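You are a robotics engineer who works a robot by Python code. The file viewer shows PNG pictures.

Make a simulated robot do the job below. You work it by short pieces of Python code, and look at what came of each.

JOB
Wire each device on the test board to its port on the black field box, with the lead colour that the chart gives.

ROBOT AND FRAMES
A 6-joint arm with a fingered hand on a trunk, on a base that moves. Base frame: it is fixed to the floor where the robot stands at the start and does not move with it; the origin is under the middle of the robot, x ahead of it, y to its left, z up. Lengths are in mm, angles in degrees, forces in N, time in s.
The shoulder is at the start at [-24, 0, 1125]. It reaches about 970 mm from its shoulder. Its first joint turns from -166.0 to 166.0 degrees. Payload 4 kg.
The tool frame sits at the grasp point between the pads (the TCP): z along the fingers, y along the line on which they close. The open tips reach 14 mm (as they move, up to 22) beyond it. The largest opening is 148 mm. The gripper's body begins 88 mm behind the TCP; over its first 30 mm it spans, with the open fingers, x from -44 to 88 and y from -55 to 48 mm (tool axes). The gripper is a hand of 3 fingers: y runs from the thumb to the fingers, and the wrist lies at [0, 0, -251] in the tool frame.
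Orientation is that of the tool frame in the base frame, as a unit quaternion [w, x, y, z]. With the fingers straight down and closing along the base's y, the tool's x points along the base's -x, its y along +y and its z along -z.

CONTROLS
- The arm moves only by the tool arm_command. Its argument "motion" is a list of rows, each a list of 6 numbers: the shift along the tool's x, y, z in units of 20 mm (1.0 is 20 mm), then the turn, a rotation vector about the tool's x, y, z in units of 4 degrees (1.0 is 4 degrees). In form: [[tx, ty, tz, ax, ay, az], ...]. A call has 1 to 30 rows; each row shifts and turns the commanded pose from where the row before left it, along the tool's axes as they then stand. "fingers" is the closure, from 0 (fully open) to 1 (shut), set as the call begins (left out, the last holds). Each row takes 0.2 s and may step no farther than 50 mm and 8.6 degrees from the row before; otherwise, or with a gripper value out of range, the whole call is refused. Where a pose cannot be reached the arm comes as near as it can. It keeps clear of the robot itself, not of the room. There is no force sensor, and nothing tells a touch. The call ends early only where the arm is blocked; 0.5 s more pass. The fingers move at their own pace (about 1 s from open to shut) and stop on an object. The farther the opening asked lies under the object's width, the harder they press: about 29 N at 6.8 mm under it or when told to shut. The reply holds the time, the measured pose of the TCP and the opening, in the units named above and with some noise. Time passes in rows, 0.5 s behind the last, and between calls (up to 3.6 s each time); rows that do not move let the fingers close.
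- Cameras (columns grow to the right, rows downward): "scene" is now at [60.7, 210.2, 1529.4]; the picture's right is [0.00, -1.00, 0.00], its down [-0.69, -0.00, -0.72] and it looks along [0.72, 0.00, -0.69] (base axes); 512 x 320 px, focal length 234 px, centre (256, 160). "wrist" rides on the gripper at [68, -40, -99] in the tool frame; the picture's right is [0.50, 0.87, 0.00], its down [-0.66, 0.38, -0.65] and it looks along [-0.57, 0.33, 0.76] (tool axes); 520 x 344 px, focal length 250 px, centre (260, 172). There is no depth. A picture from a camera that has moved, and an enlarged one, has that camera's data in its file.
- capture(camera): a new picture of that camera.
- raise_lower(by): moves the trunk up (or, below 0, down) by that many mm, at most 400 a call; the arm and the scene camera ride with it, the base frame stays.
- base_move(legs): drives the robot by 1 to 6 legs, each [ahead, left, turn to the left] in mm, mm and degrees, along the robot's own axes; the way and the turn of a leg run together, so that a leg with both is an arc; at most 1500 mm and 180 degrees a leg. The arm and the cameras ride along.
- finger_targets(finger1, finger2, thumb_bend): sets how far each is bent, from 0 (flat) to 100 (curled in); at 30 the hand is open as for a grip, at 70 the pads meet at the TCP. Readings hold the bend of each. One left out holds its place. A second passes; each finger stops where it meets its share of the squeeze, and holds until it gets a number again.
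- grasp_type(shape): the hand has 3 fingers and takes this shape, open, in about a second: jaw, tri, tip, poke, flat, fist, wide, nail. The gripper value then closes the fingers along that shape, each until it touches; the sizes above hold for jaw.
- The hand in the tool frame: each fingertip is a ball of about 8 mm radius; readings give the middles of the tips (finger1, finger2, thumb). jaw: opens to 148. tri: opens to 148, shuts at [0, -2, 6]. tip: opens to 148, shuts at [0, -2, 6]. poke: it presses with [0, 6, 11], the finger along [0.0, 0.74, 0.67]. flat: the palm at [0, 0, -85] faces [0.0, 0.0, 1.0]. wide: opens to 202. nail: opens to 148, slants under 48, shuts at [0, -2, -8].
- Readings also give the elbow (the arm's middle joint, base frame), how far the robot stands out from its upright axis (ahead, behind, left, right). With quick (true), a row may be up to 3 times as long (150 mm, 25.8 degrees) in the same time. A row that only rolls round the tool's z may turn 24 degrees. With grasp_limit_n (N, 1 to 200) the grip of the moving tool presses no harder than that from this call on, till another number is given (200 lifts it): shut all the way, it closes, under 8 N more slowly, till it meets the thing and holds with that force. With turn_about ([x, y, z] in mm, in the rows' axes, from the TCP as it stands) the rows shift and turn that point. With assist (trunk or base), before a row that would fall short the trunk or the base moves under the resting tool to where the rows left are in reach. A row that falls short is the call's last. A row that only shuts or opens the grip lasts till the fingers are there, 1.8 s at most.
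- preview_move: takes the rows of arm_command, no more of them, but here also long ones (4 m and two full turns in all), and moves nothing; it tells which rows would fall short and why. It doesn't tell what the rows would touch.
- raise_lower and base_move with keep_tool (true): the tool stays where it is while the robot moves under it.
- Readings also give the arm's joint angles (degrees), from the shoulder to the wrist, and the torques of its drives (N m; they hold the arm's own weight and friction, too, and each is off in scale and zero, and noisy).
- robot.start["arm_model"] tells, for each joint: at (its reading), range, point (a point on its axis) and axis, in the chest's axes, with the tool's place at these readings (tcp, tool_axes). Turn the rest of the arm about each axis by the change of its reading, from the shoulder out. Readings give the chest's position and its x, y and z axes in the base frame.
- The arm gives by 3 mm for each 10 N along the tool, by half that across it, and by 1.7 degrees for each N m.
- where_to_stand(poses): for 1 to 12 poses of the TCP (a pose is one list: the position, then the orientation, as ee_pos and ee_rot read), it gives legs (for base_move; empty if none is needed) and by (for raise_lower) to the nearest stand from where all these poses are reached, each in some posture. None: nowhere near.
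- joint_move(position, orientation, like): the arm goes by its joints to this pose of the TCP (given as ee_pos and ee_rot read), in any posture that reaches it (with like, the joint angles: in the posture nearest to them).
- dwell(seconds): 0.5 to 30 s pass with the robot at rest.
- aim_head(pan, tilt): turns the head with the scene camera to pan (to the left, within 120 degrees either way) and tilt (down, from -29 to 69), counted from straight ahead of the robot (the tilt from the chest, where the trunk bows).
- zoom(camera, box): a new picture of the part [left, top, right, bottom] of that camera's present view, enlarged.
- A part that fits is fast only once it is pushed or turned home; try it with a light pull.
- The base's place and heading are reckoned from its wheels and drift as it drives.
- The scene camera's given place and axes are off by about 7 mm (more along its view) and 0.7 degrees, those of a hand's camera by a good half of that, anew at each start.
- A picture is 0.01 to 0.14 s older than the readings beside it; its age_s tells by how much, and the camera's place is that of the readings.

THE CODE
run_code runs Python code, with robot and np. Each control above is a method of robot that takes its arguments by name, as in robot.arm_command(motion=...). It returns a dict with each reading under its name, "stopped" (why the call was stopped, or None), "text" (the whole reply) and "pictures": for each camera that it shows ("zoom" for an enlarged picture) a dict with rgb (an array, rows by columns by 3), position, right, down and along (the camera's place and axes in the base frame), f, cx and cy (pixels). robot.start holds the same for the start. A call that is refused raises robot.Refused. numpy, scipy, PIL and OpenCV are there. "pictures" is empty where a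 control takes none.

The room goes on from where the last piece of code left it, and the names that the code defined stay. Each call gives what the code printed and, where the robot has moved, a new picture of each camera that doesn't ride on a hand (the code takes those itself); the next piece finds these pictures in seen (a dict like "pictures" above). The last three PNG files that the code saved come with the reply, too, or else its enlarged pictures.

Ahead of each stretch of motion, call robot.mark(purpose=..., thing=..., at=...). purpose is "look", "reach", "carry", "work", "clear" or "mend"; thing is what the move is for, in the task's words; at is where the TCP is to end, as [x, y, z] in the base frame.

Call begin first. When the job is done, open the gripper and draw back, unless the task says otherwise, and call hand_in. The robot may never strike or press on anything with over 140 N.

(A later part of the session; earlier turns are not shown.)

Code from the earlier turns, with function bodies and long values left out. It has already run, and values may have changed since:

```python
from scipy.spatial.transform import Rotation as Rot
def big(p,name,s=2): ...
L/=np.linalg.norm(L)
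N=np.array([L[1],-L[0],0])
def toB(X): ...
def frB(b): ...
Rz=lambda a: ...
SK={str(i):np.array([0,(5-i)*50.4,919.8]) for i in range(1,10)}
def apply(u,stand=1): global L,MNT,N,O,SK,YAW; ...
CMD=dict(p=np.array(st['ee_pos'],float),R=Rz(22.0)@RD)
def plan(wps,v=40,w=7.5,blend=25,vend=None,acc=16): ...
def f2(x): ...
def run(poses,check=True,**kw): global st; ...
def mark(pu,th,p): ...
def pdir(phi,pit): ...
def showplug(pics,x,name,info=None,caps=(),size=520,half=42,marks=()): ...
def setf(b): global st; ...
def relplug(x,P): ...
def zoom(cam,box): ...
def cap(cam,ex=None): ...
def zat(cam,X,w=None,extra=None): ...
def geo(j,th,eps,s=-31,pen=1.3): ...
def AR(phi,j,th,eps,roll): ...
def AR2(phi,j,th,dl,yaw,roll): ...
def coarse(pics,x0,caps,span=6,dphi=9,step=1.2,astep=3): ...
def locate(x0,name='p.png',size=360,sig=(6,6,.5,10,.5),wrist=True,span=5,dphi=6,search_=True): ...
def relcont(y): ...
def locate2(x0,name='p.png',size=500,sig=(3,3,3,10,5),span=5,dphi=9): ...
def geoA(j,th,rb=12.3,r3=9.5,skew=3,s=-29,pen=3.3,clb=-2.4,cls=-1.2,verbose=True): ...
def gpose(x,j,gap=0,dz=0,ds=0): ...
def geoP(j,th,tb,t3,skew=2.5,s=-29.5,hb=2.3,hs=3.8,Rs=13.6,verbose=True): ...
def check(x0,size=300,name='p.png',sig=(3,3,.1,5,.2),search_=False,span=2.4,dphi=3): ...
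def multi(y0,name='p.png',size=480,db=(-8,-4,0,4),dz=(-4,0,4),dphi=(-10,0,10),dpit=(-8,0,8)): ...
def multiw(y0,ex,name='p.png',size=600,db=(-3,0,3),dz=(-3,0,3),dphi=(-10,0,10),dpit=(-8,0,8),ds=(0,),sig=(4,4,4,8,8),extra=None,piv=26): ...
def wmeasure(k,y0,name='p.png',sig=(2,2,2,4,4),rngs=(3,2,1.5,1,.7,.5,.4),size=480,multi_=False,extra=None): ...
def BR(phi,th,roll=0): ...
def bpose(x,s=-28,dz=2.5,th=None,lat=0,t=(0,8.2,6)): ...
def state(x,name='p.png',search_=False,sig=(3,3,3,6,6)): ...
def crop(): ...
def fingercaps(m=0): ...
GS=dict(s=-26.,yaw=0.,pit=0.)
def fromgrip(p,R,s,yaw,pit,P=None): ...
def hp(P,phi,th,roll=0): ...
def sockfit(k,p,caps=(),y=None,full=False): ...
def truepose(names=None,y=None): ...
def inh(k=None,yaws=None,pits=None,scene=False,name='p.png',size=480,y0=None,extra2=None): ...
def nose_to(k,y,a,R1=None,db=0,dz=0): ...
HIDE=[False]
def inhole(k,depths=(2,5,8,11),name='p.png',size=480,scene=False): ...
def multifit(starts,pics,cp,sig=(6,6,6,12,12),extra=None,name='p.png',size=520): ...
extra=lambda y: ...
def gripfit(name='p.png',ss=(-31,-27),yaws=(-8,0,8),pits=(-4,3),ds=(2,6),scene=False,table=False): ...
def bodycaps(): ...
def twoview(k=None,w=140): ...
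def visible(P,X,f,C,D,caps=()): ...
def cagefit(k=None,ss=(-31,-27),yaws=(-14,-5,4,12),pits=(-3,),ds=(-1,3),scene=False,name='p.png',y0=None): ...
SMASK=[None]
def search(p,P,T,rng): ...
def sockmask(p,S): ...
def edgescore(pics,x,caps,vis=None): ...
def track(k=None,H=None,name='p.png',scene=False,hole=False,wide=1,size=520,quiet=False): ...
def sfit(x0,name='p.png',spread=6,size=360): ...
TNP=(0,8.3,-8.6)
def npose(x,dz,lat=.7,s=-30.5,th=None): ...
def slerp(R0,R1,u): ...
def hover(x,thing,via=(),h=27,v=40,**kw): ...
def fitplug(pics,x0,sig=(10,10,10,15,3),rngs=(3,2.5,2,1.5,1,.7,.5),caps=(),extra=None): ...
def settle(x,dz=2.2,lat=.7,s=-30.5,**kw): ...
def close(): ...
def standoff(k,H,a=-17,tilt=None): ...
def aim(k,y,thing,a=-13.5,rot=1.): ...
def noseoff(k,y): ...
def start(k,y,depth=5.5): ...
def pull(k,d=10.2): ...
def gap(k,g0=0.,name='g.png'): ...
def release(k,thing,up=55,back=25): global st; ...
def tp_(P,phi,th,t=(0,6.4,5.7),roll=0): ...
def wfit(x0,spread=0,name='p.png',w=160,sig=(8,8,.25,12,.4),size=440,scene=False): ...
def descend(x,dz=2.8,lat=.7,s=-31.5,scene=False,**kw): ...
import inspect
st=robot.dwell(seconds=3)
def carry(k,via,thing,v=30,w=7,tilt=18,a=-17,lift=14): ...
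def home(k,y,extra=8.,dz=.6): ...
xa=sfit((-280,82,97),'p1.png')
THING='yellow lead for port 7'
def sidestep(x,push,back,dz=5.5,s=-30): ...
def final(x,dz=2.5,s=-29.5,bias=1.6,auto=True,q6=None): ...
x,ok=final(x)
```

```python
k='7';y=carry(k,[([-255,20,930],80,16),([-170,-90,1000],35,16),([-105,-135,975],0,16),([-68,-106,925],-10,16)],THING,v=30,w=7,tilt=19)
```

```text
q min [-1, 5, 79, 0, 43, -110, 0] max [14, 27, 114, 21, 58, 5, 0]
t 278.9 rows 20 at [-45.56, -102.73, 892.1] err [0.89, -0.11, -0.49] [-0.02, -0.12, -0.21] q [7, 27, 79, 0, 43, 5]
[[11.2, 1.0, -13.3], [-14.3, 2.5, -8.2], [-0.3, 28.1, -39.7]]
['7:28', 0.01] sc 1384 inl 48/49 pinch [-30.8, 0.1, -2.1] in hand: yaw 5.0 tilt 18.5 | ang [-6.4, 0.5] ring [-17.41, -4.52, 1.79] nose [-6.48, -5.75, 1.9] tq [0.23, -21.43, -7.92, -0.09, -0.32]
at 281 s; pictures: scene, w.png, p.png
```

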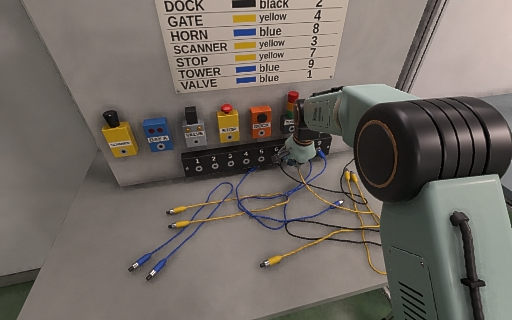

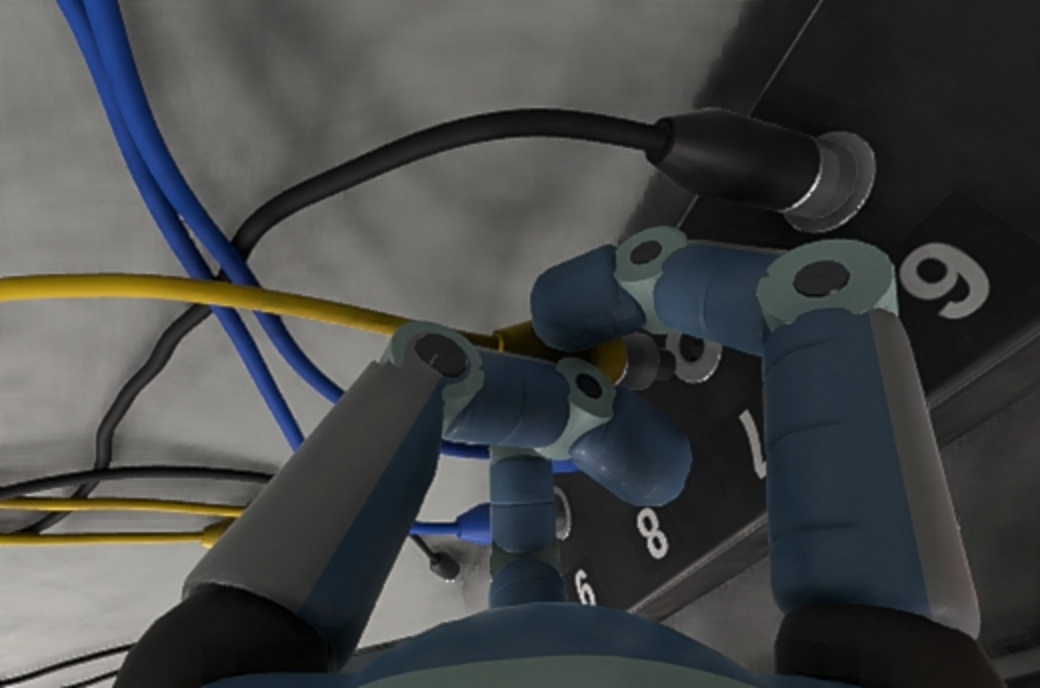

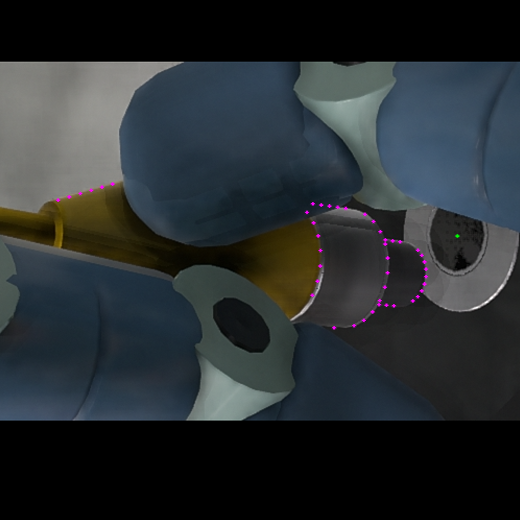

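```python
def enter(k,y,tries=2):
    for i in range(tries):
        o=noseoff(k,y)
        if np.hypot(o[1],o[2])<1.3 and max(abs(y[3:5]))<2.5 and o[0]>-4.5: break
        y=aim(k,y,THING,a=-14.3 if (i==0 and max(abs(y[3:5]))>4) else -13.3)
    o=noseoff(k,y)
    if np.hypot(o[1],o[2])<1.6 and max(abs(y[3:5]))<3:
        GS['al']=GS['p']-o[1]*L-[0,0,o[2]];GS['q6']=st['joint torques'][5];y=start(k,y);e=toB(GS['p'])-toB(GS['al']);print('hand off line',f2(e[1:]),st['fingertips'][:2]);return y,y[0]>-9
    return y,False
def home(k,y,extra=8.5):
    D=.3-y[0]+extra;p0=CMD['p'];R0=CMD['R'];e=np.clip(toB(GS['p'])-toB(GS['al']),-2.5,2.5)*.7;c=-e[1]*L-[0,0,e[2]]
    run([(p0+N*D*u+[0,0,.5*u]+c*min(1,2*u),R0) for u in (.15,.4,.65,.87,1)]);GS['H']=(GS['H'][0]-1.5*GS['H'][1],GS['H'][1]);y=track(k,hole=True,name='p1.png',size=420);print(st['fingertips']);return y,gap(k,max(0,-y[0]))
y,ok=enter(k,y);print(ok)
```

```text
t 282.3 rows 3 at [-44.2, -102.31, 890.8] err [0.82, -1.43, 0.48] [0.09, -0.23, -0.25] q [8, 28, 78, 4, 44, -4]
['7:33', 0.0] sc 1543 inl 54/54 pinch [-31.2, 0.5, -1.6] in hand: yaw 5.2 tilt 18.0 | ang [0.2, 0.6] ring [-14.18, -0.77, -0.29] nose [-3.18, -0.74, -0.17] tq [0.84, -21.93, -7.98, 0.1, -0.22]
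t 285.4 rows 3 at [-37.28, -101.97, 890.2] err [-1.43, -1.35, -0.72] [0.05, -0.21, -0.24] q [8, 29, 76, 4, 45, -4]
['7:29', 0.0] sc 908 inl 38/38 pinch [-30.6, 0.3, -0.6] in hand: yaw 6.9 tilt 16.4 | ang [1.8, 2.2] ring [-8.19, -0.1, -0.43] nose [2.8, 0.25, -0.01] tq [-0.08, -21.75, -9.7, -0.01, -1.19]
hand off line [-0.21, -0.73] [[10.4, 1.0, -13.2], [-15.2, 3.3, -9.4]]
True
at 287 s; pictures: scene, p1.png, p2.png
```

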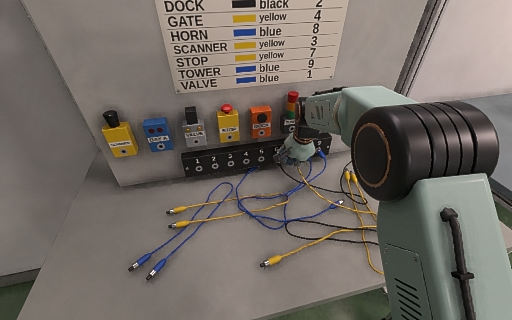

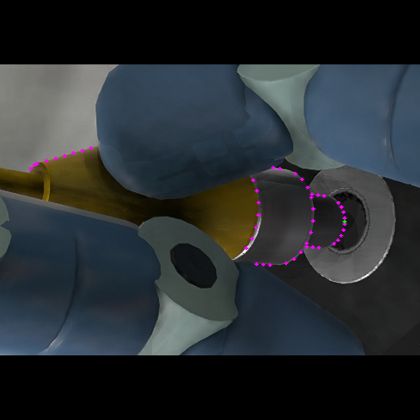

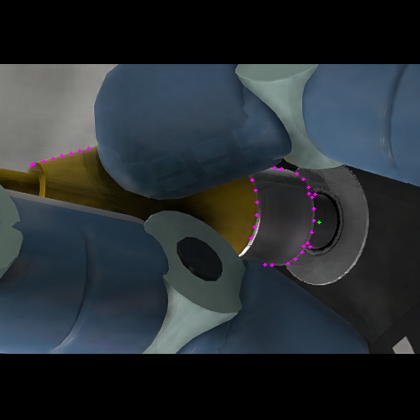

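```python
y,g=home(k,y)
```

```text
t 288.6 rows 5 at [-22.64, -100.43, 889.5] err [-4.05, 0.25, -1.69] [0.23, -0.09, -0.48] q [7, 31, 72, 3, 47, -3]
[] sc 243 inl 17/18 pinch [-37.1, 0.1, -1.1] in hand: yaw 5.1 tilt 15.7 | ang [-0.2, 2.8] ring [7.91, -0.1, 0.47] nose [18.9, -0.13, 1.0] tq [0.87, -25.61, -14.25, -0.05, -3.13]
[[6.9, -3.9, -16.2], [-15.0, -0.9, -9.2], [0.0, 23.9, -42.6]]
gap 3.10 q 42 [0.62, -0.71] tq [0.87, -25.61, -14.25, -0.05, -3.13]
at 289 s; pictures: scene, p1.png, g.png
```

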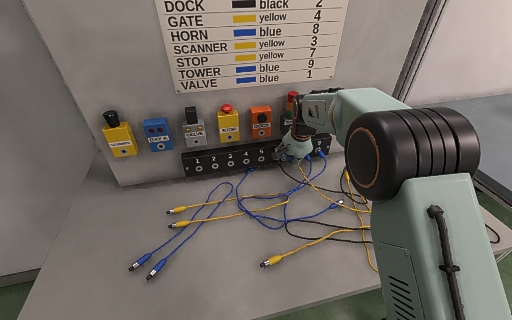

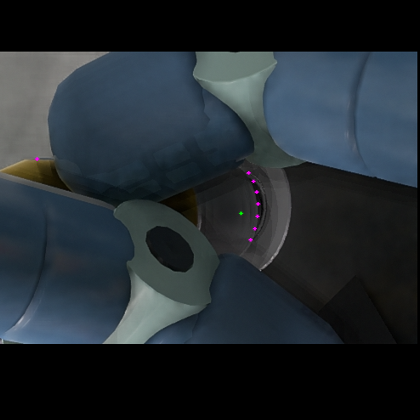

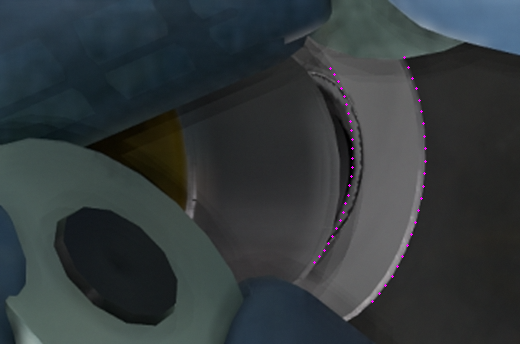

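```python
def holefit(k,aa=(-8,-6,-4,-2,0),name='p1.png',scene=False):
    p,R,ex,ks=truepose();tp=p+np.array(st['fingertips'])@R.T;cp=fingercaps(-1.5)+bodycaps()
    pics=[zat('wrist',frB(SK[k])-18*N,130,ex)]
    def extra(y): f=pdir(*y[3:5])@Rz(YAW);return np.r_[(y[:3]-f*y[0]/f[0]-SK[k])[1:]/.5,y[3]/4,y[4]/4]
    SMASK[0]=k;HIDE[0]=True
    try:
        C=[]
        for a in aa:
            for db,dz in ((0,0),(1,0),(-1,0),(0,1),(0,-1)):
                y,inf=fitplug(pics,np.r_[SK[k]+[a,db,dz],0,0],sig=(6,6,6,10,10),caps=cp,rngs=(1.5,1,.6),extra=extra);C.append((edgescore(pics,y,cp)[0]-6*(extra(y)**2).sum(),y))
        C.sort(key=lambda c:-c[0]);y=C[0][1];showplug(pics,y,name,caps=cp,size=520,half=34,marks=[frB(SK[k])])
    finally: SMASK[0]=None;HIDE[0]=False
    f=pdir(*y[3:5])@R;GS.update(p=p,R=R,y=y,H=((frB(y[:3])-p)@R,f))
    print(ks,[(round(c[0]),f2(c[1][0])) for c in C[:5]],'ring',f2(y[:3]-SK[k]),'ang',y[3:].round(1),'balls',relplug(y,tp).round(1).tolist());return y
y=holefit(k);big(cap('wrist'),'w.png');big(zat('scene',frB(SK[k])-20*N,64),'s.png',2)
```

```text
[] [(227, -3.25), (218, -3.17), (218, -3.15), (218, -3.17), (218, -3.17)] ring [-3.25, -0.17, 0.11] ang [ 2.2 -0. ] balls [[-26.9, 12.4, 0.5], [-24.7, -9.9, -5.4], [-10.0, 2.9, 34.2]]
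at 289 s; pictures: p1.png, w.png, s.png
```

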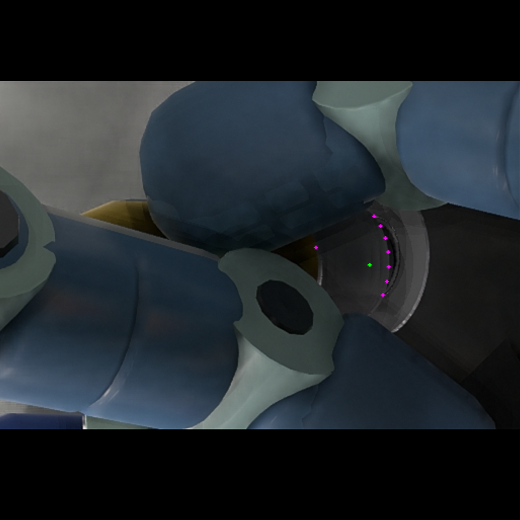

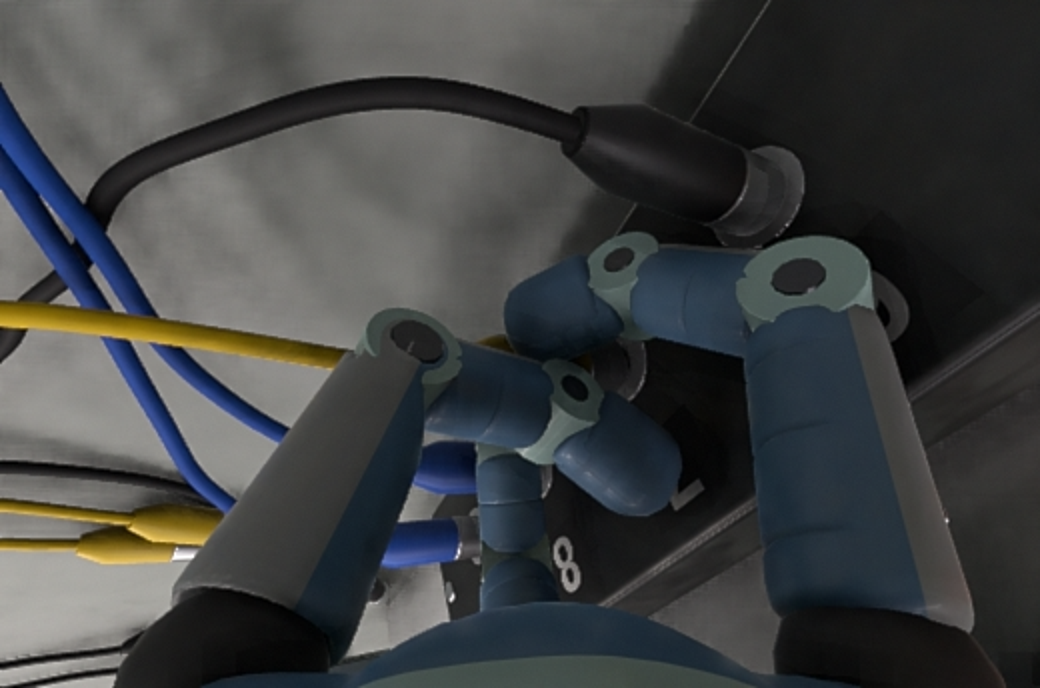

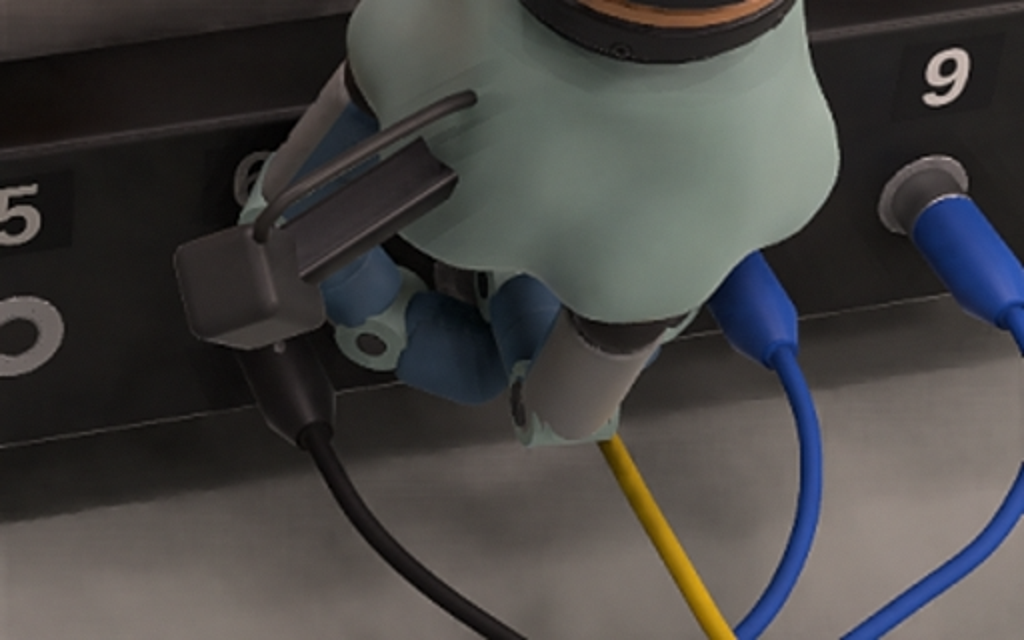

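```python
e=toB(GS['p'])-toB(GS['al']);print(e)
p0=CMD['p'];R0=CMD['R'];c=-1.7*L+[0,0,2.2]
run([(p0+c*.6,R0),(p0+c+N*.7,R0),(p0+c+N*2.5,R0)]);print(st['fingertips'],st['joint torques']);y=holefit(k);g=gap(k,1.5);print(toB(GS['p'])-toB(GS['al']))
```

```text
[21.1  1.9 -0.8]
t 289.4 rows 3 at [-21.16, -100.49, 891.4] err [-5.25, 1.1, -2.64] [0.21, -0.23, -0.44] q [7, 32, 71, 3, 48, -4]
[[8.2, -2.1, -16.4], [-15.3, -1.4, -8.9], [0.1, 26.8, -42.5]] [2.27, -27.59, -0.86, -16.91, -0.18, -4.71, 0.02]
[] [(104, -2.84), (103, -2.82), (103, -2.82), (102, -2.82), (102, -2.79)] ring [-2.84, -0.32, 0.4] ang [ 2.  -2.8] balls [[-24.4, 12.7, 1.0], [-24.0, -11.0, -6.1], [-8.2, 1.9, 35.7]]
gap 3.01 q 39 [1.14, -0.25] tq [2.27, -27.59, -16.91, -0.18, -4.71]
[22.4  1.   0.4]
at 289 s; pictures: scene, p1.png, g.png
```

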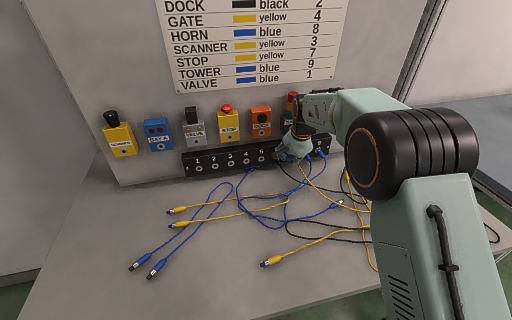

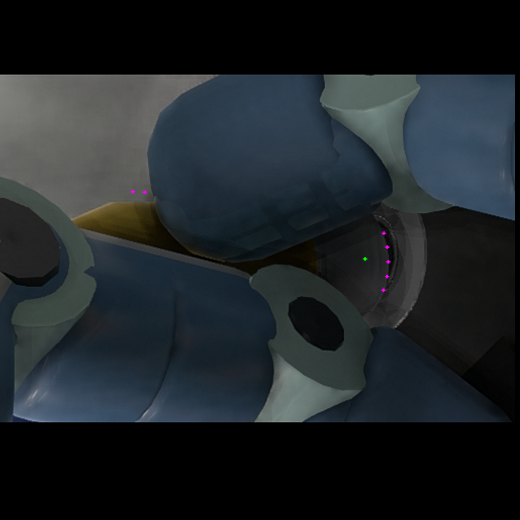

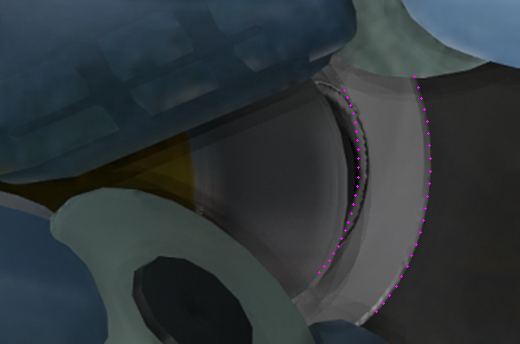

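```python
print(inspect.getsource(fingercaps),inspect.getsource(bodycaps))
for c in fingercaps(0)+bodycaps(): print([f2(toB(v)-SK[k]) if np.ndim(v) else v for v in c])
print(st['bend'],st['text'])
big(cap('wrist'),'w.png');big(zoom('wrist',[330,80,520,206]),'w2.png',2)
```

```text
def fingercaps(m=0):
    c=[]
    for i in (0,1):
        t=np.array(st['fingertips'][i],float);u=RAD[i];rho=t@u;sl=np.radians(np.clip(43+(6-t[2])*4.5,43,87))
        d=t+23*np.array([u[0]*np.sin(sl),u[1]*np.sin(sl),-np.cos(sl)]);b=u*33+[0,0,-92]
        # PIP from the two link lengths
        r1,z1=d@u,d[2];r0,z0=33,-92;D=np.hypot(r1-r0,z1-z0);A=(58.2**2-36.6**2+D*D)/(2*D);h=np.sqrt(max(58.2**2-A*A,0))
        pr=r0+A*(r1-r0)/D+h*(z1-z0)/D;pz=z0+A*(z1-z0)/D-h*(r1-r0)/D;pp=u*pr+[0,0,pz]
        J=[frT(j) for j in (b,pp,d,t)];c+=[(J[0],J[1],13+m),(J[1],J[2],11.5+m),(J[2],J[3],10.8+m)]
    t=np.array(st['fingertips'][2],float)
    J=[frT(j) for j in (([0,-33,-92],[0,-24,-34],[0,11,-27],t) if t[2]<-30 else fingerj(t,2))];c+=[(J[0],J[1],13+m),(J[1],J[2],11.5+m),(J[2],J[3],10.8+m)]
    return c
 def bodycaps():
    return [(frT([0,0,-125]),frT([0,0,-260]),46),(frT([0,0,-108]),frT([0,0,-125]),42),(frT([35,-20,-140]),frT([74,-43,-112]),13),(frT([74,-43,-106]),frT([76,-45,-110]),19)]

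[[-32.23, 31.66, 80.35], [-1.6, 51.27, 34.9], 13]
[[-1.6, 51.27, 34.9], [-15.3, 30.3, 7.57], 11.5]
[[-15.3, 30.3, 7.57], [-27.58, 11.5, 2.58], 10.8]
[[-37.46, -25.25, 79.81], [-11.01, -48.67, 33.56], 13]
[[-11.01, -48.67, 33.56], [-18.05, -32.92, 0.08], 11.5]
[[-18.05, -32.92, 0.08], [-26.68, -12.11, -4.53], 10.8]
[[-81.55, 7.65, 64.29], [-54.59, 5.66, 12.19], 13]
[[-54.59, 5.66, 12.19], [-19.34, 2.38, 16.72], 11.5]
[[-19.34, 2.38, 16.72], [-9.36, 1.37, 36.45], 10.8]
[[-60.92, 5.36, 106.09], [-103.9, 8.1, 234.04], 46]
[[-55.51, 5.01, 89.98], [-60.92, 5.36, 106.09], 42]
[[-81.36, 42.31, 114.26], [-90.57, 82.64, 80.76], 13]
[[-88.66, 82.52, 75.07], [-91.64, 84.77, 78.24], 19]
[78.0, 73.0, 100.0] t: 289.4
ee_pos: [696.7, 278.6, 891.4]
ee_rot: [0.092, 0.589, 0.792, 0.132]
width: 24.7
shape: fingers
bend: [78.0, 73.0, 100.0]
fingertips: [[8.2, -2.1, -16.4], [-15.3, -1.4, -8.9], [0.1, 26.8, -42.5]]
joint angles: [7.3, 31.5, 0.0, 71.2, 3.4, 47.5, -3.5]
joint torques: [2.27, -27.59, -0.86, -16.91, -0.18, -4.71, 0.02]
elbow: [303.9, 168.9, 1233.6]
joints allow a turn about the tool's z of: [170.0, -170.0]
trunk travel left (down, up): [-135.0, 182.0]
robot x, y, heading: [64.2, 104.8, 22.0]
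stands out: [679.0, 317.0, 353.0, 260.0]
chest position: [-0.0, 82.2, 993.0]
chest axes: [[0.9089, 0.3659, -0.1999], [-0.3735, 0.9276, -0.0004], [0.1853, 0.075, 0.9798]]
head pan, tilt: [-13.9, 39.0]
at 289 s; pictures: w.png, w2.png
```

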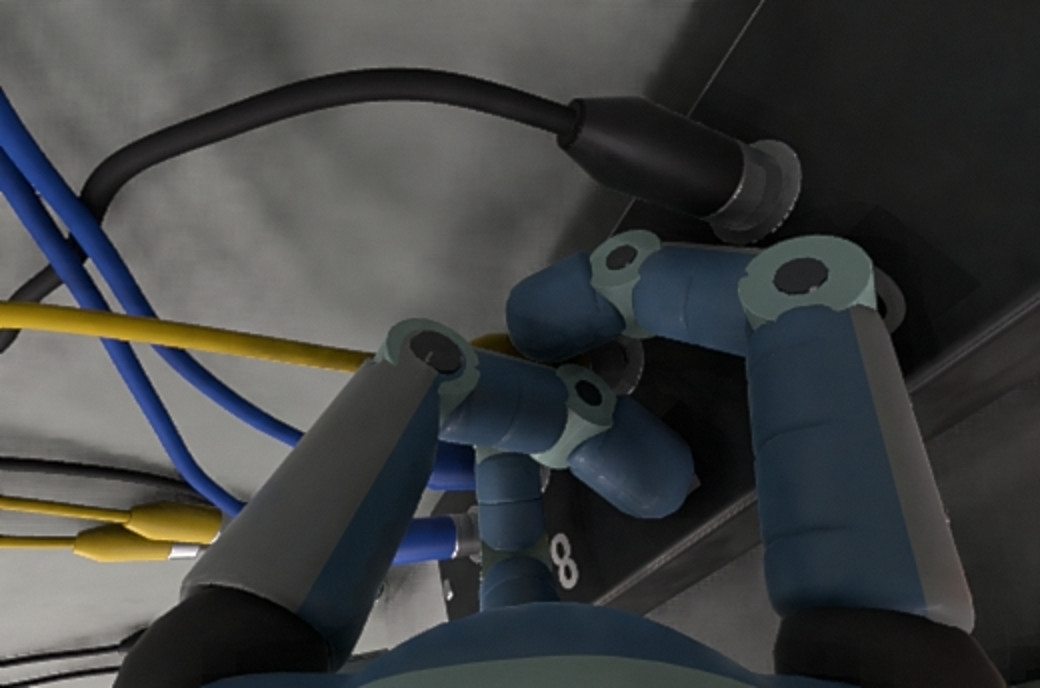

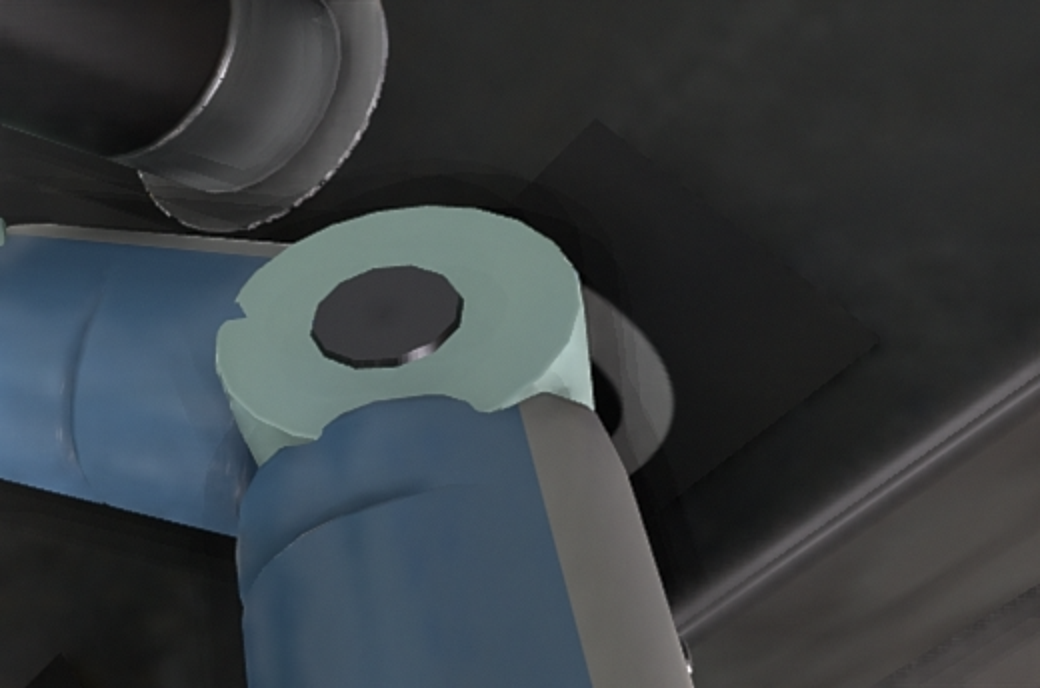

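```python
mark('mend',THING,CMD['p'])
p0=CMD['p'];R0=CMD['R'];c=p0+R0@np.array([-2,0,-12.5])
def about(c,p0,R0,yaw,tilt,d):
    Q=Rz(yaw)@Rot.from_rotvec(-L*np.radians(tilt)).as_matrix();return c+d+Q@(p0-c),Q@R0
cc=.7*L-[0,0,1.]
ps=[about(c,p0,R0,1,.5,-3*N+cc*.6),about(c,p0,R0,3,2,-5*N+cc),about(c,p0,R0,5,3,-5*N+cc)]
print((ps[-1][1][:,2]@Rz(YAW)).round(3),(R0[:,2]@Rz(YAW)).round(3))
run(ps);print(st['fingertips'],st['joint torques']);y=holefit(k);g=gap(k,3);big(cap('wrist'),'w.png')
```

```text
[ 0.4  0.  -0.9] [ 0.3 -0.  -0.9]
t 290.5 rows 3 at [-23.11, -100.78, 890.9] err [-2.04, 0.41, -2.39] [0.17, 0.3, -0.31] q [8, 30, 75, 7, 43, -12]
[[8.6, -1.1, -16.4], [-15.3, -1.4, -8.9], [0.1, 23.6, -43.2]] [1.27, -24.86, -0.89, -13.12, 0.12, -2.44, 0.03]
[] [(98, -3.85), (98, -3.87), (98, -3.85), (98, -3.79), (97, -3.75)] ring [-3.85, -0.2, 0.25] ang [ 1.1 -1.6] balls [[-25.3, 12.3, 1.2], [-23.2, -11.5, -6.2], [-13.1, 3.1, 35.3]]
gap 3.01 q 39 [0.23, -0.64] tq [1.27, -24.86, -13.12, 0.12, -2.44]
at 290 s; pictures: scene, p1.png, g.png, w.png
```

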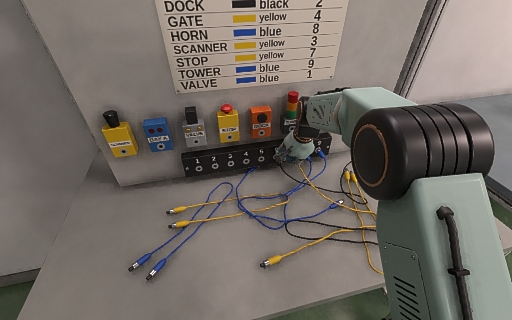

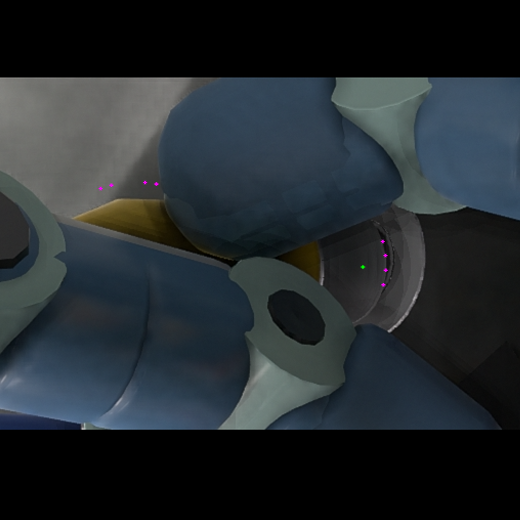

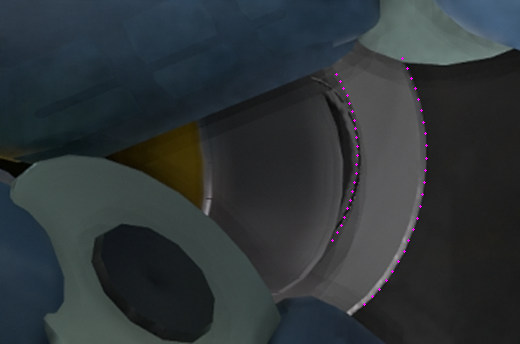

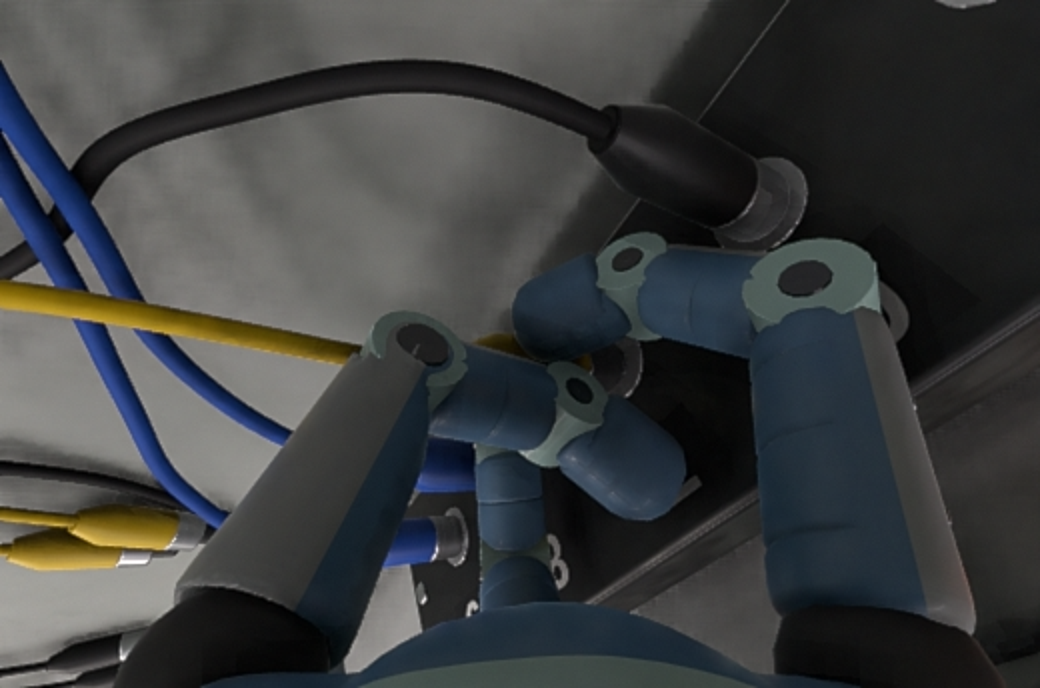

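```python
p0=CMD['p'];R0=CMD['R'];c=.8*L-[0,0,3.4]
run([(p0+c*.5,R0),(p0+c,R0)]);print(st['fingertips'],st['joint torques']);y=holefit(k);g=gap(k,3)
def overlay(k,a,yaw=0,pit=0,name='o.png',gain=2.2):
    p=zat('wrist',frB(SK[k])-20*N,110);q=dict(p);q['rgb']=np.clip(255*(np.asarray(p['rgb'])/255*gain)**.8,0,255).astype('uint8')
    showplug([q],np.r_[SK[k]+[a,0,0],yaw,pit],name,caps=fingercaps(-4),size=700,half=32,marks=[frB(SK[k])])
overlay(k,-4)
```

```text
t 291.4 rows 2 at [-21.79, -99.91, 889.6] err [-1.2, -0.36, -0.71] [0.03, 0.23, -0.28] q [8, 30, 75, 7, 43, -12]
[[7.7, -0.7, -17.4], [-14.4, -1.0, -10.5], [0.1, 27.7, -43.9]] [0.73, -22.89, -0.81, -11.54, 0.01, -2.18, 0.08]
[] [(137, -3.49), (136, -3.52), (136, -3.52), (135, -3.48), (135, -3.52)] ring [-3.49, -0.22, 0.26] ang [ 1.9 -2.2] balls [[-24.7, 11.8, 0.2], [-23.0, -10.2, -6.5], [-9.4, 3.3, 35.7]]
gap 2.83 q 35 [0.75, -0.26] tq [0.73, -22.89, -11.54, 0.01, -2.18]
at 291 s; pictures: scene, p1.png, g.png, o.png
```

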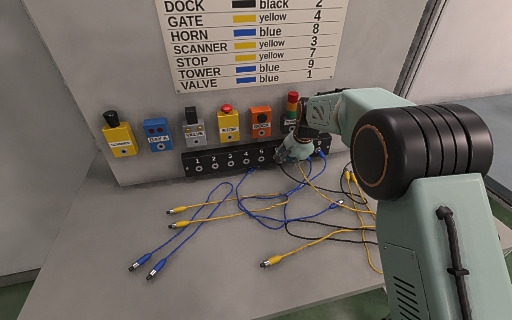

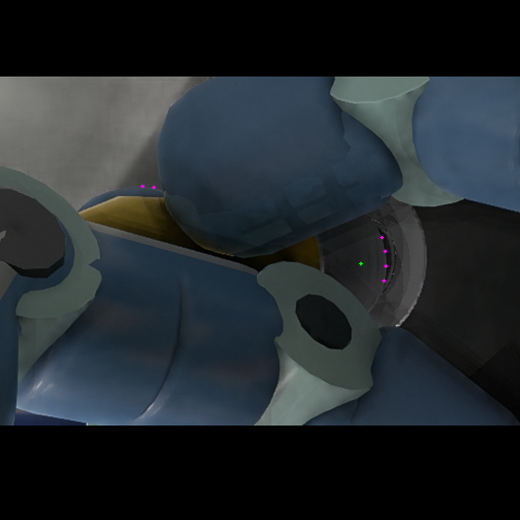

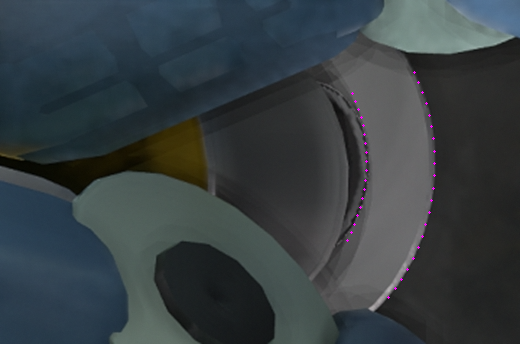

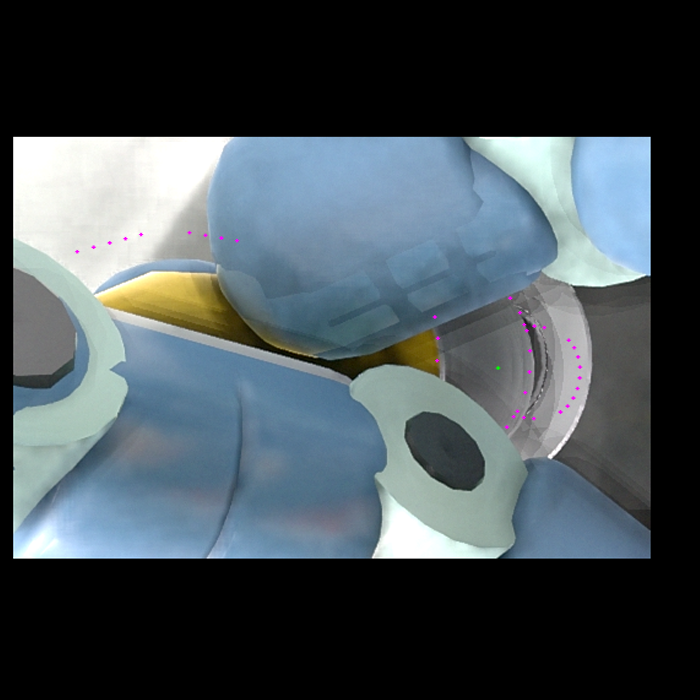

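```python
p0=CMD['p'];R0=CMD['R'];c=.3*L-[0,0,4]-.5*N
run([(p0+c*.5,R0),(p0+c,R0)]);print(st['fingertips'],st['joint torques']);overlay(k,-4);big(cap('wrist'),'w.png')
```

```text
t 292.2 rows 2 at [-22.92, -99.78, 886.3] err [-1.62, -0.02, 0.4] [0.03, 0.3, -0.28] q [8, 30, 75, 7, 42, -12]
[[7.6, 0.2, -17.0], [-14.4, -0.3, -8.8], [0.1, 22.7, -42.9]] [0.96, -20.64, -0.93, -9.39, -0.11, -1.24, 0.09]
at 292 s; pictures: scene, o.png, w.png
```

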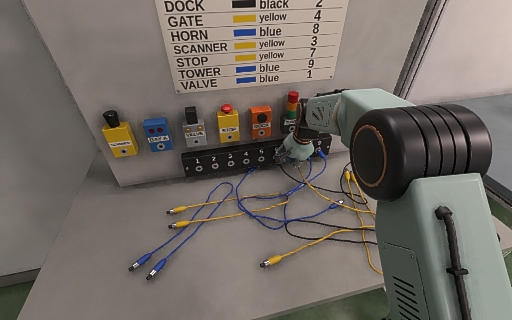

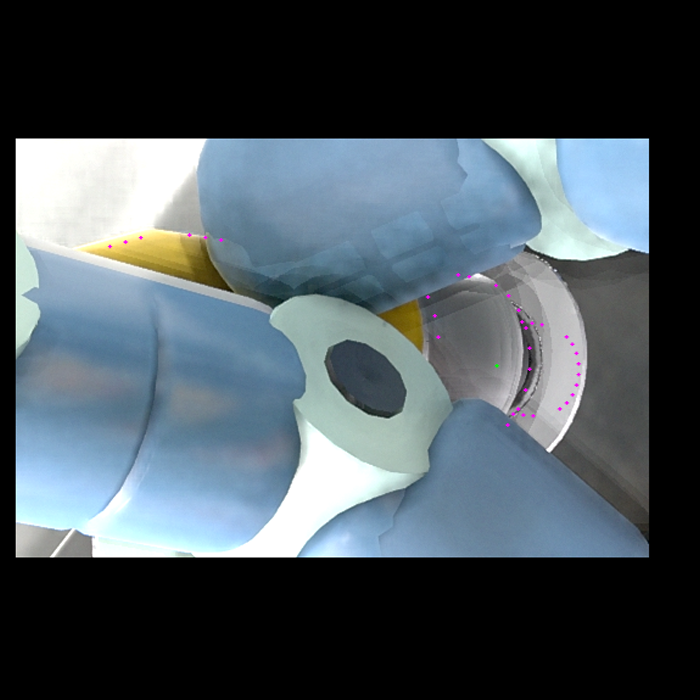

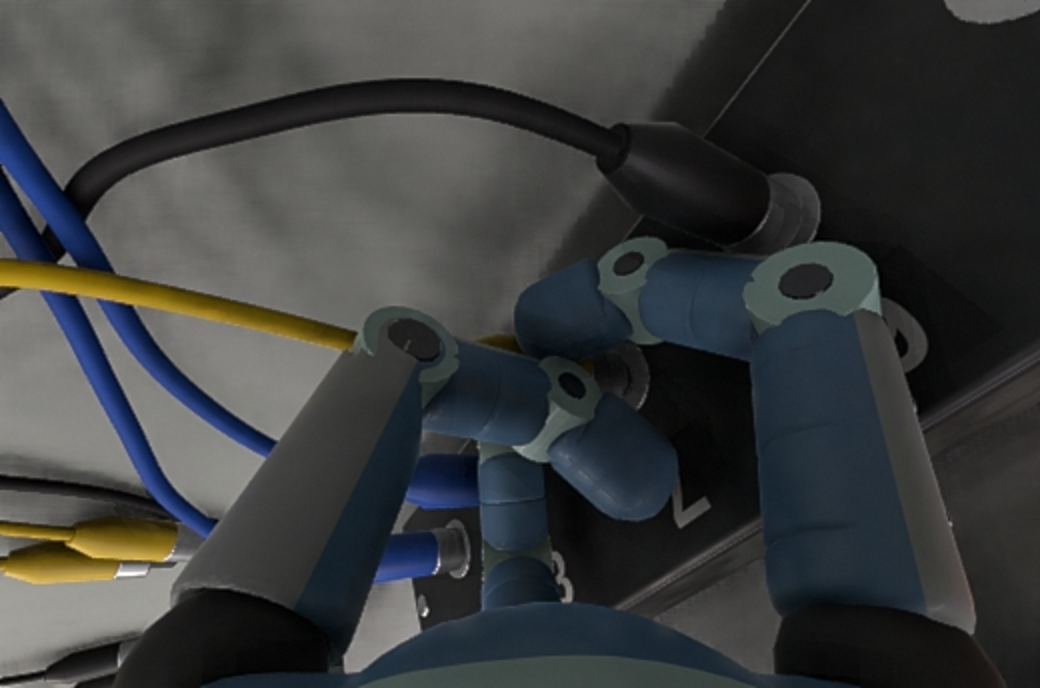

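```python
mark('work',THING,CMD['p']+10*N);p0=CMD['p'];R0=CMD['R']
run([(p0+N*d+[0,0,.06*d],R0) for d in (3,6.5,9.5)]);print(st['fingertips'],st['joint torques']);overlay(k,-.3);g=gap(k,.5);big(cap('wrist'),'w.png')
```

```text
t 293.4 rows 3 at [-20.43, -98.95, 882.2] err [-8.61, 0.92, -3.93] [0.17, -0.41, -0.43] q [8, 31, 75, 8, 41, -12]
[[5.7, 2.2, -17.2], [-11.9, 2.3, -9.3], [-0.2, 30.1, -46.8]] [1.61, -29.69, -0.92, -20.83, 0.32, -5.92, 0.03]
gap -3.22 q 33 [0.48, -0.6] tq [1.61, -29.69, -20.83, 0.32, -5.92]
at 293 s; pictures: scene, o.png, g.png, w.png
```

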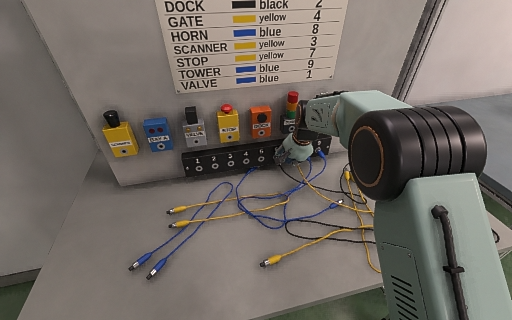

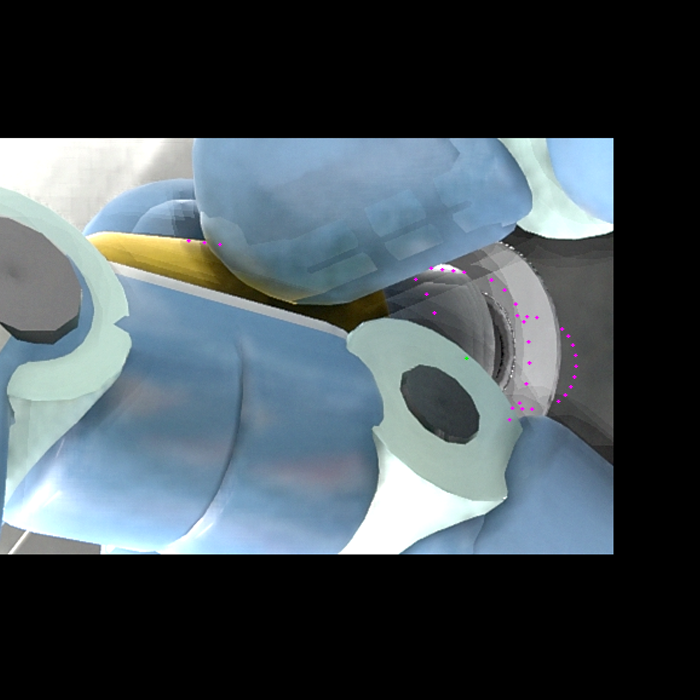

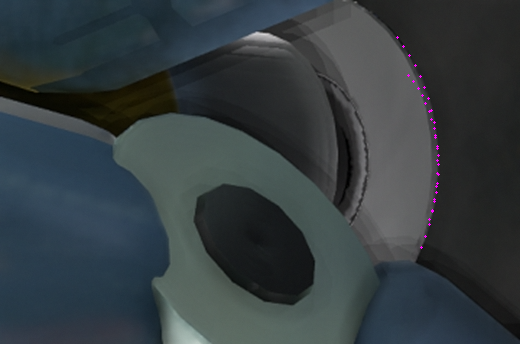

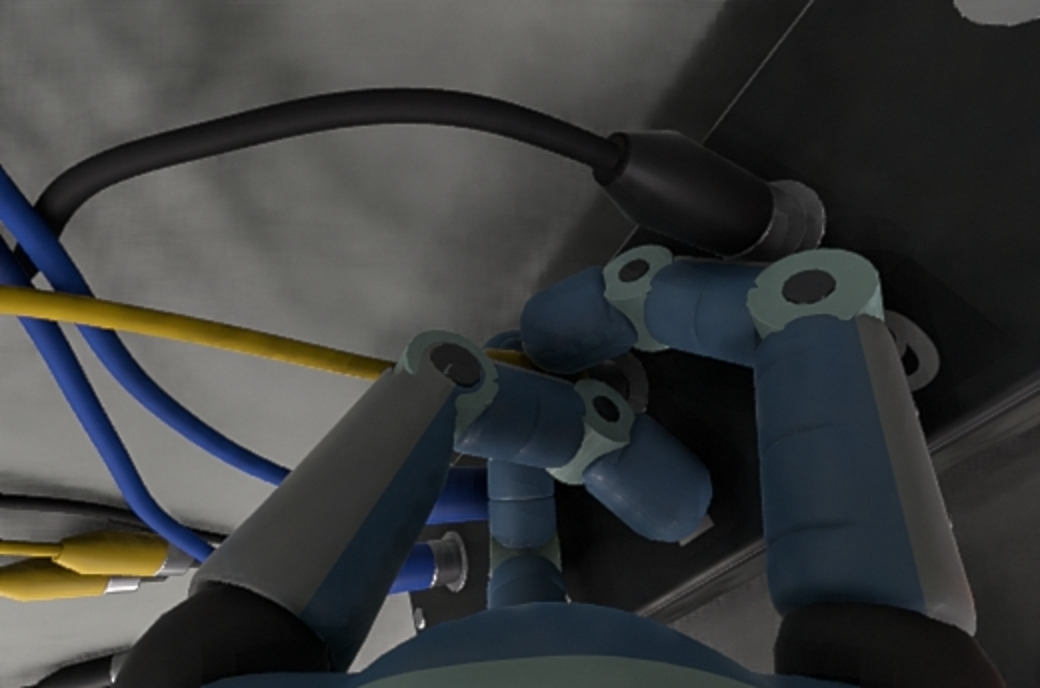

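```python
mark('mend',THING,frB(SK[k]+[-58,0,0]));p0=CMD['p'];R0=CMD['R']
run([(p0-5*N+[0,0,.5],R0),(p0-10*N+[0,0,2],R0),(p0-12*N+[0,0,3.5],R0)]);print(st['fingertips'],st['joint torques']);overlay(k,-5,name='o.png')
setf([63,63,None]);st=robot.dwell(seconds=.5);print(st['fingertips'],st['joint torques']);overlay(k,-5,name='o2.png');big(cap('wrist'),'w.png')
```

```text
t 294.5 rows 3 at [-21.69, -98.33, 885.3] err [1.99, 2.03, -4.33] [0.06, 0.86, -0.31] q [8, 30, 75, 7, 43, -12]
[[5.4, 4.0, -15.2], [-14.0, 2.1, -6.4], [0.5, 21.2, -43.9]] [3.76, -26.13, -0.9, -9.51, -0.77, -0.09, 0.06]
bend [67.0, 65.0, 100.0] tips [[14.5, 7.6, 0.9], [-19.5, 7.8, 2.4], [0.5, 25.9, -40.1]] 
[[19.1, 12.2, 6.9], [-19.5, 10.1, 5.1], [0.0, 28.3, -37.9]] [-0.1, -21.64, -0.89, -7.71, 0.32, -0.2, 0.02]
at 296 s; pictures: scene, o.png, o2.png, w.png
```

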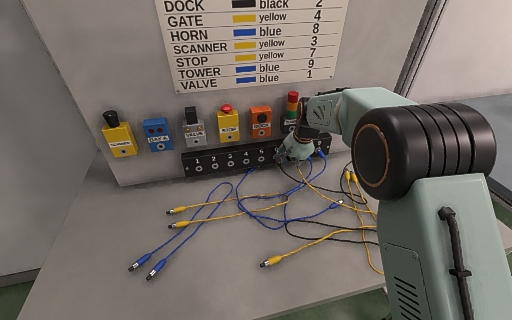

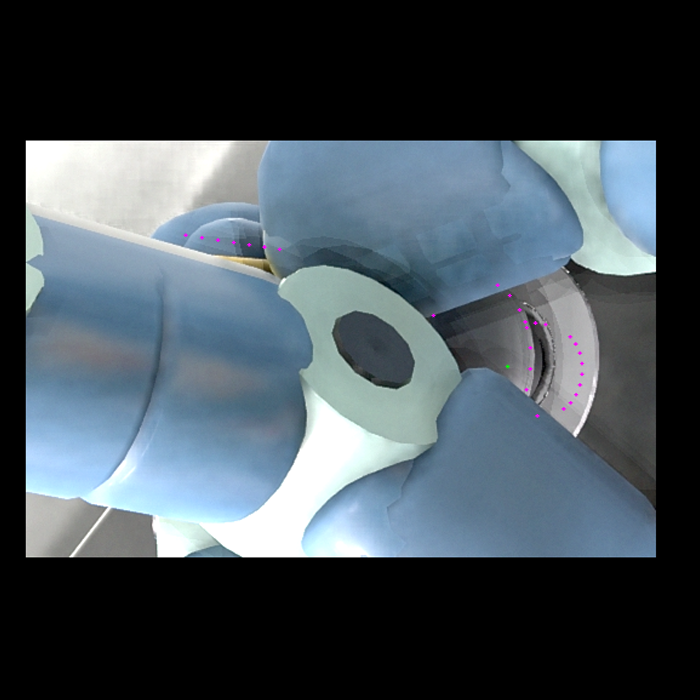

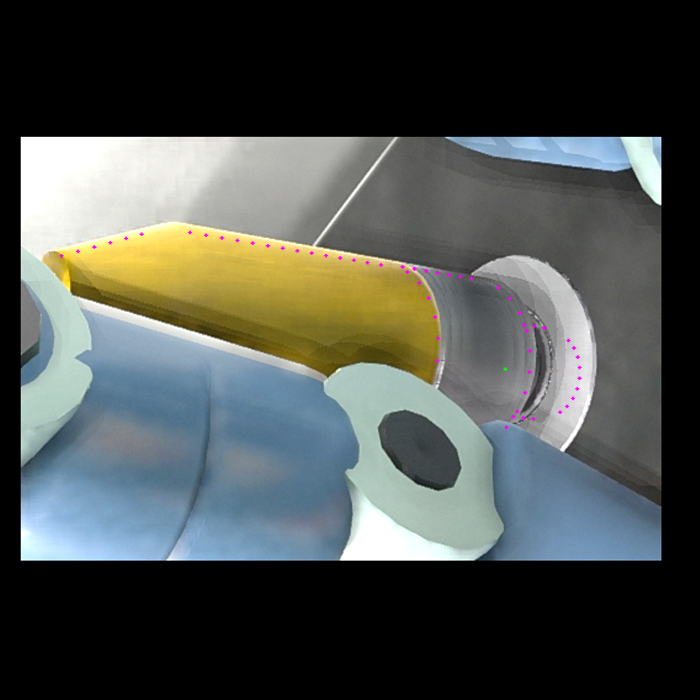

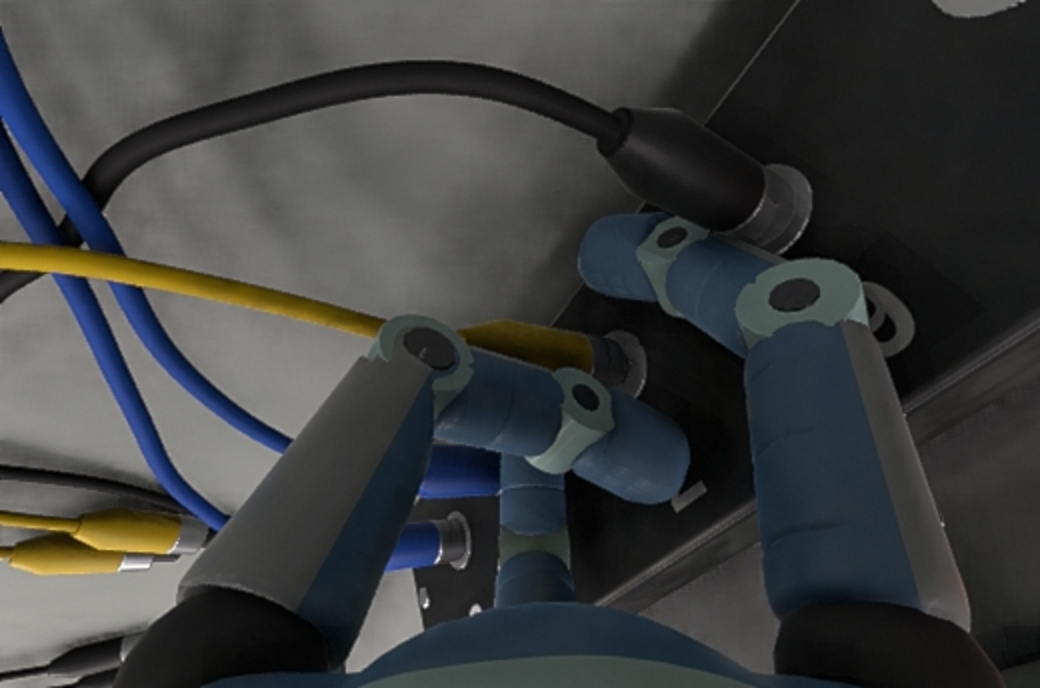

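```python
pg,Rg=tp_(SK[k]+[-59,0,-1.2],0,20);mark('mend',THING,pg);print(toB(pg)-toB(CMD['p']))
run(plan([(CMD['p']-10*N+[0,0,4]-1.5*L,Rg),(pg+4*N-[0,0,6],Rg),(pg,Rg)],v=10,blend=5));setf([67,67,None]);st=robot.dwell(seconds=.5)
print(st['fingertips'],st['joint torques']);y=holefit(k,aa=(-6,-4));overlay(k,-5,name='o2.png');big(cap('wrist'),'w.png')
```

```text
[-43.5  -3.9  15.8]
t 298.0 rows 6 at [-67.72, -105.55, 905.0] err [-0.18, -0.67, -0.68] [0.24, -0.22, -0.1] q [9, 23, 85, 7, 41, -13]
bend [67.0, 67.0, 100.0] tips [[12.8, 7.2, 6.3], [-11.1, 6.2, 6.1], [0.0, 28.3, -37.9]] 
[[12.8, 7.2, 6.3], [-11.1, 6.2, 6.1], [0.0, 28.3, -39.6]] [0.56, -19.86, -0.98, -8.08, 0.04, -0.31, 0.07]
[] [(1225, -4.61), (1224, -4.58), (1223, -4.53), (1223, -4.56), (1222, -4.58)] ring [-4.61, 0.44, -0.43] ang [1.7 1.7] balls [[-53.1, 13.4, -0.5], [-54.8, -10.5, -0.7], [-48.0, 0.2, 49.7]]
at 299 s; pictures: scene, p1.png, o2.png, w.png
```

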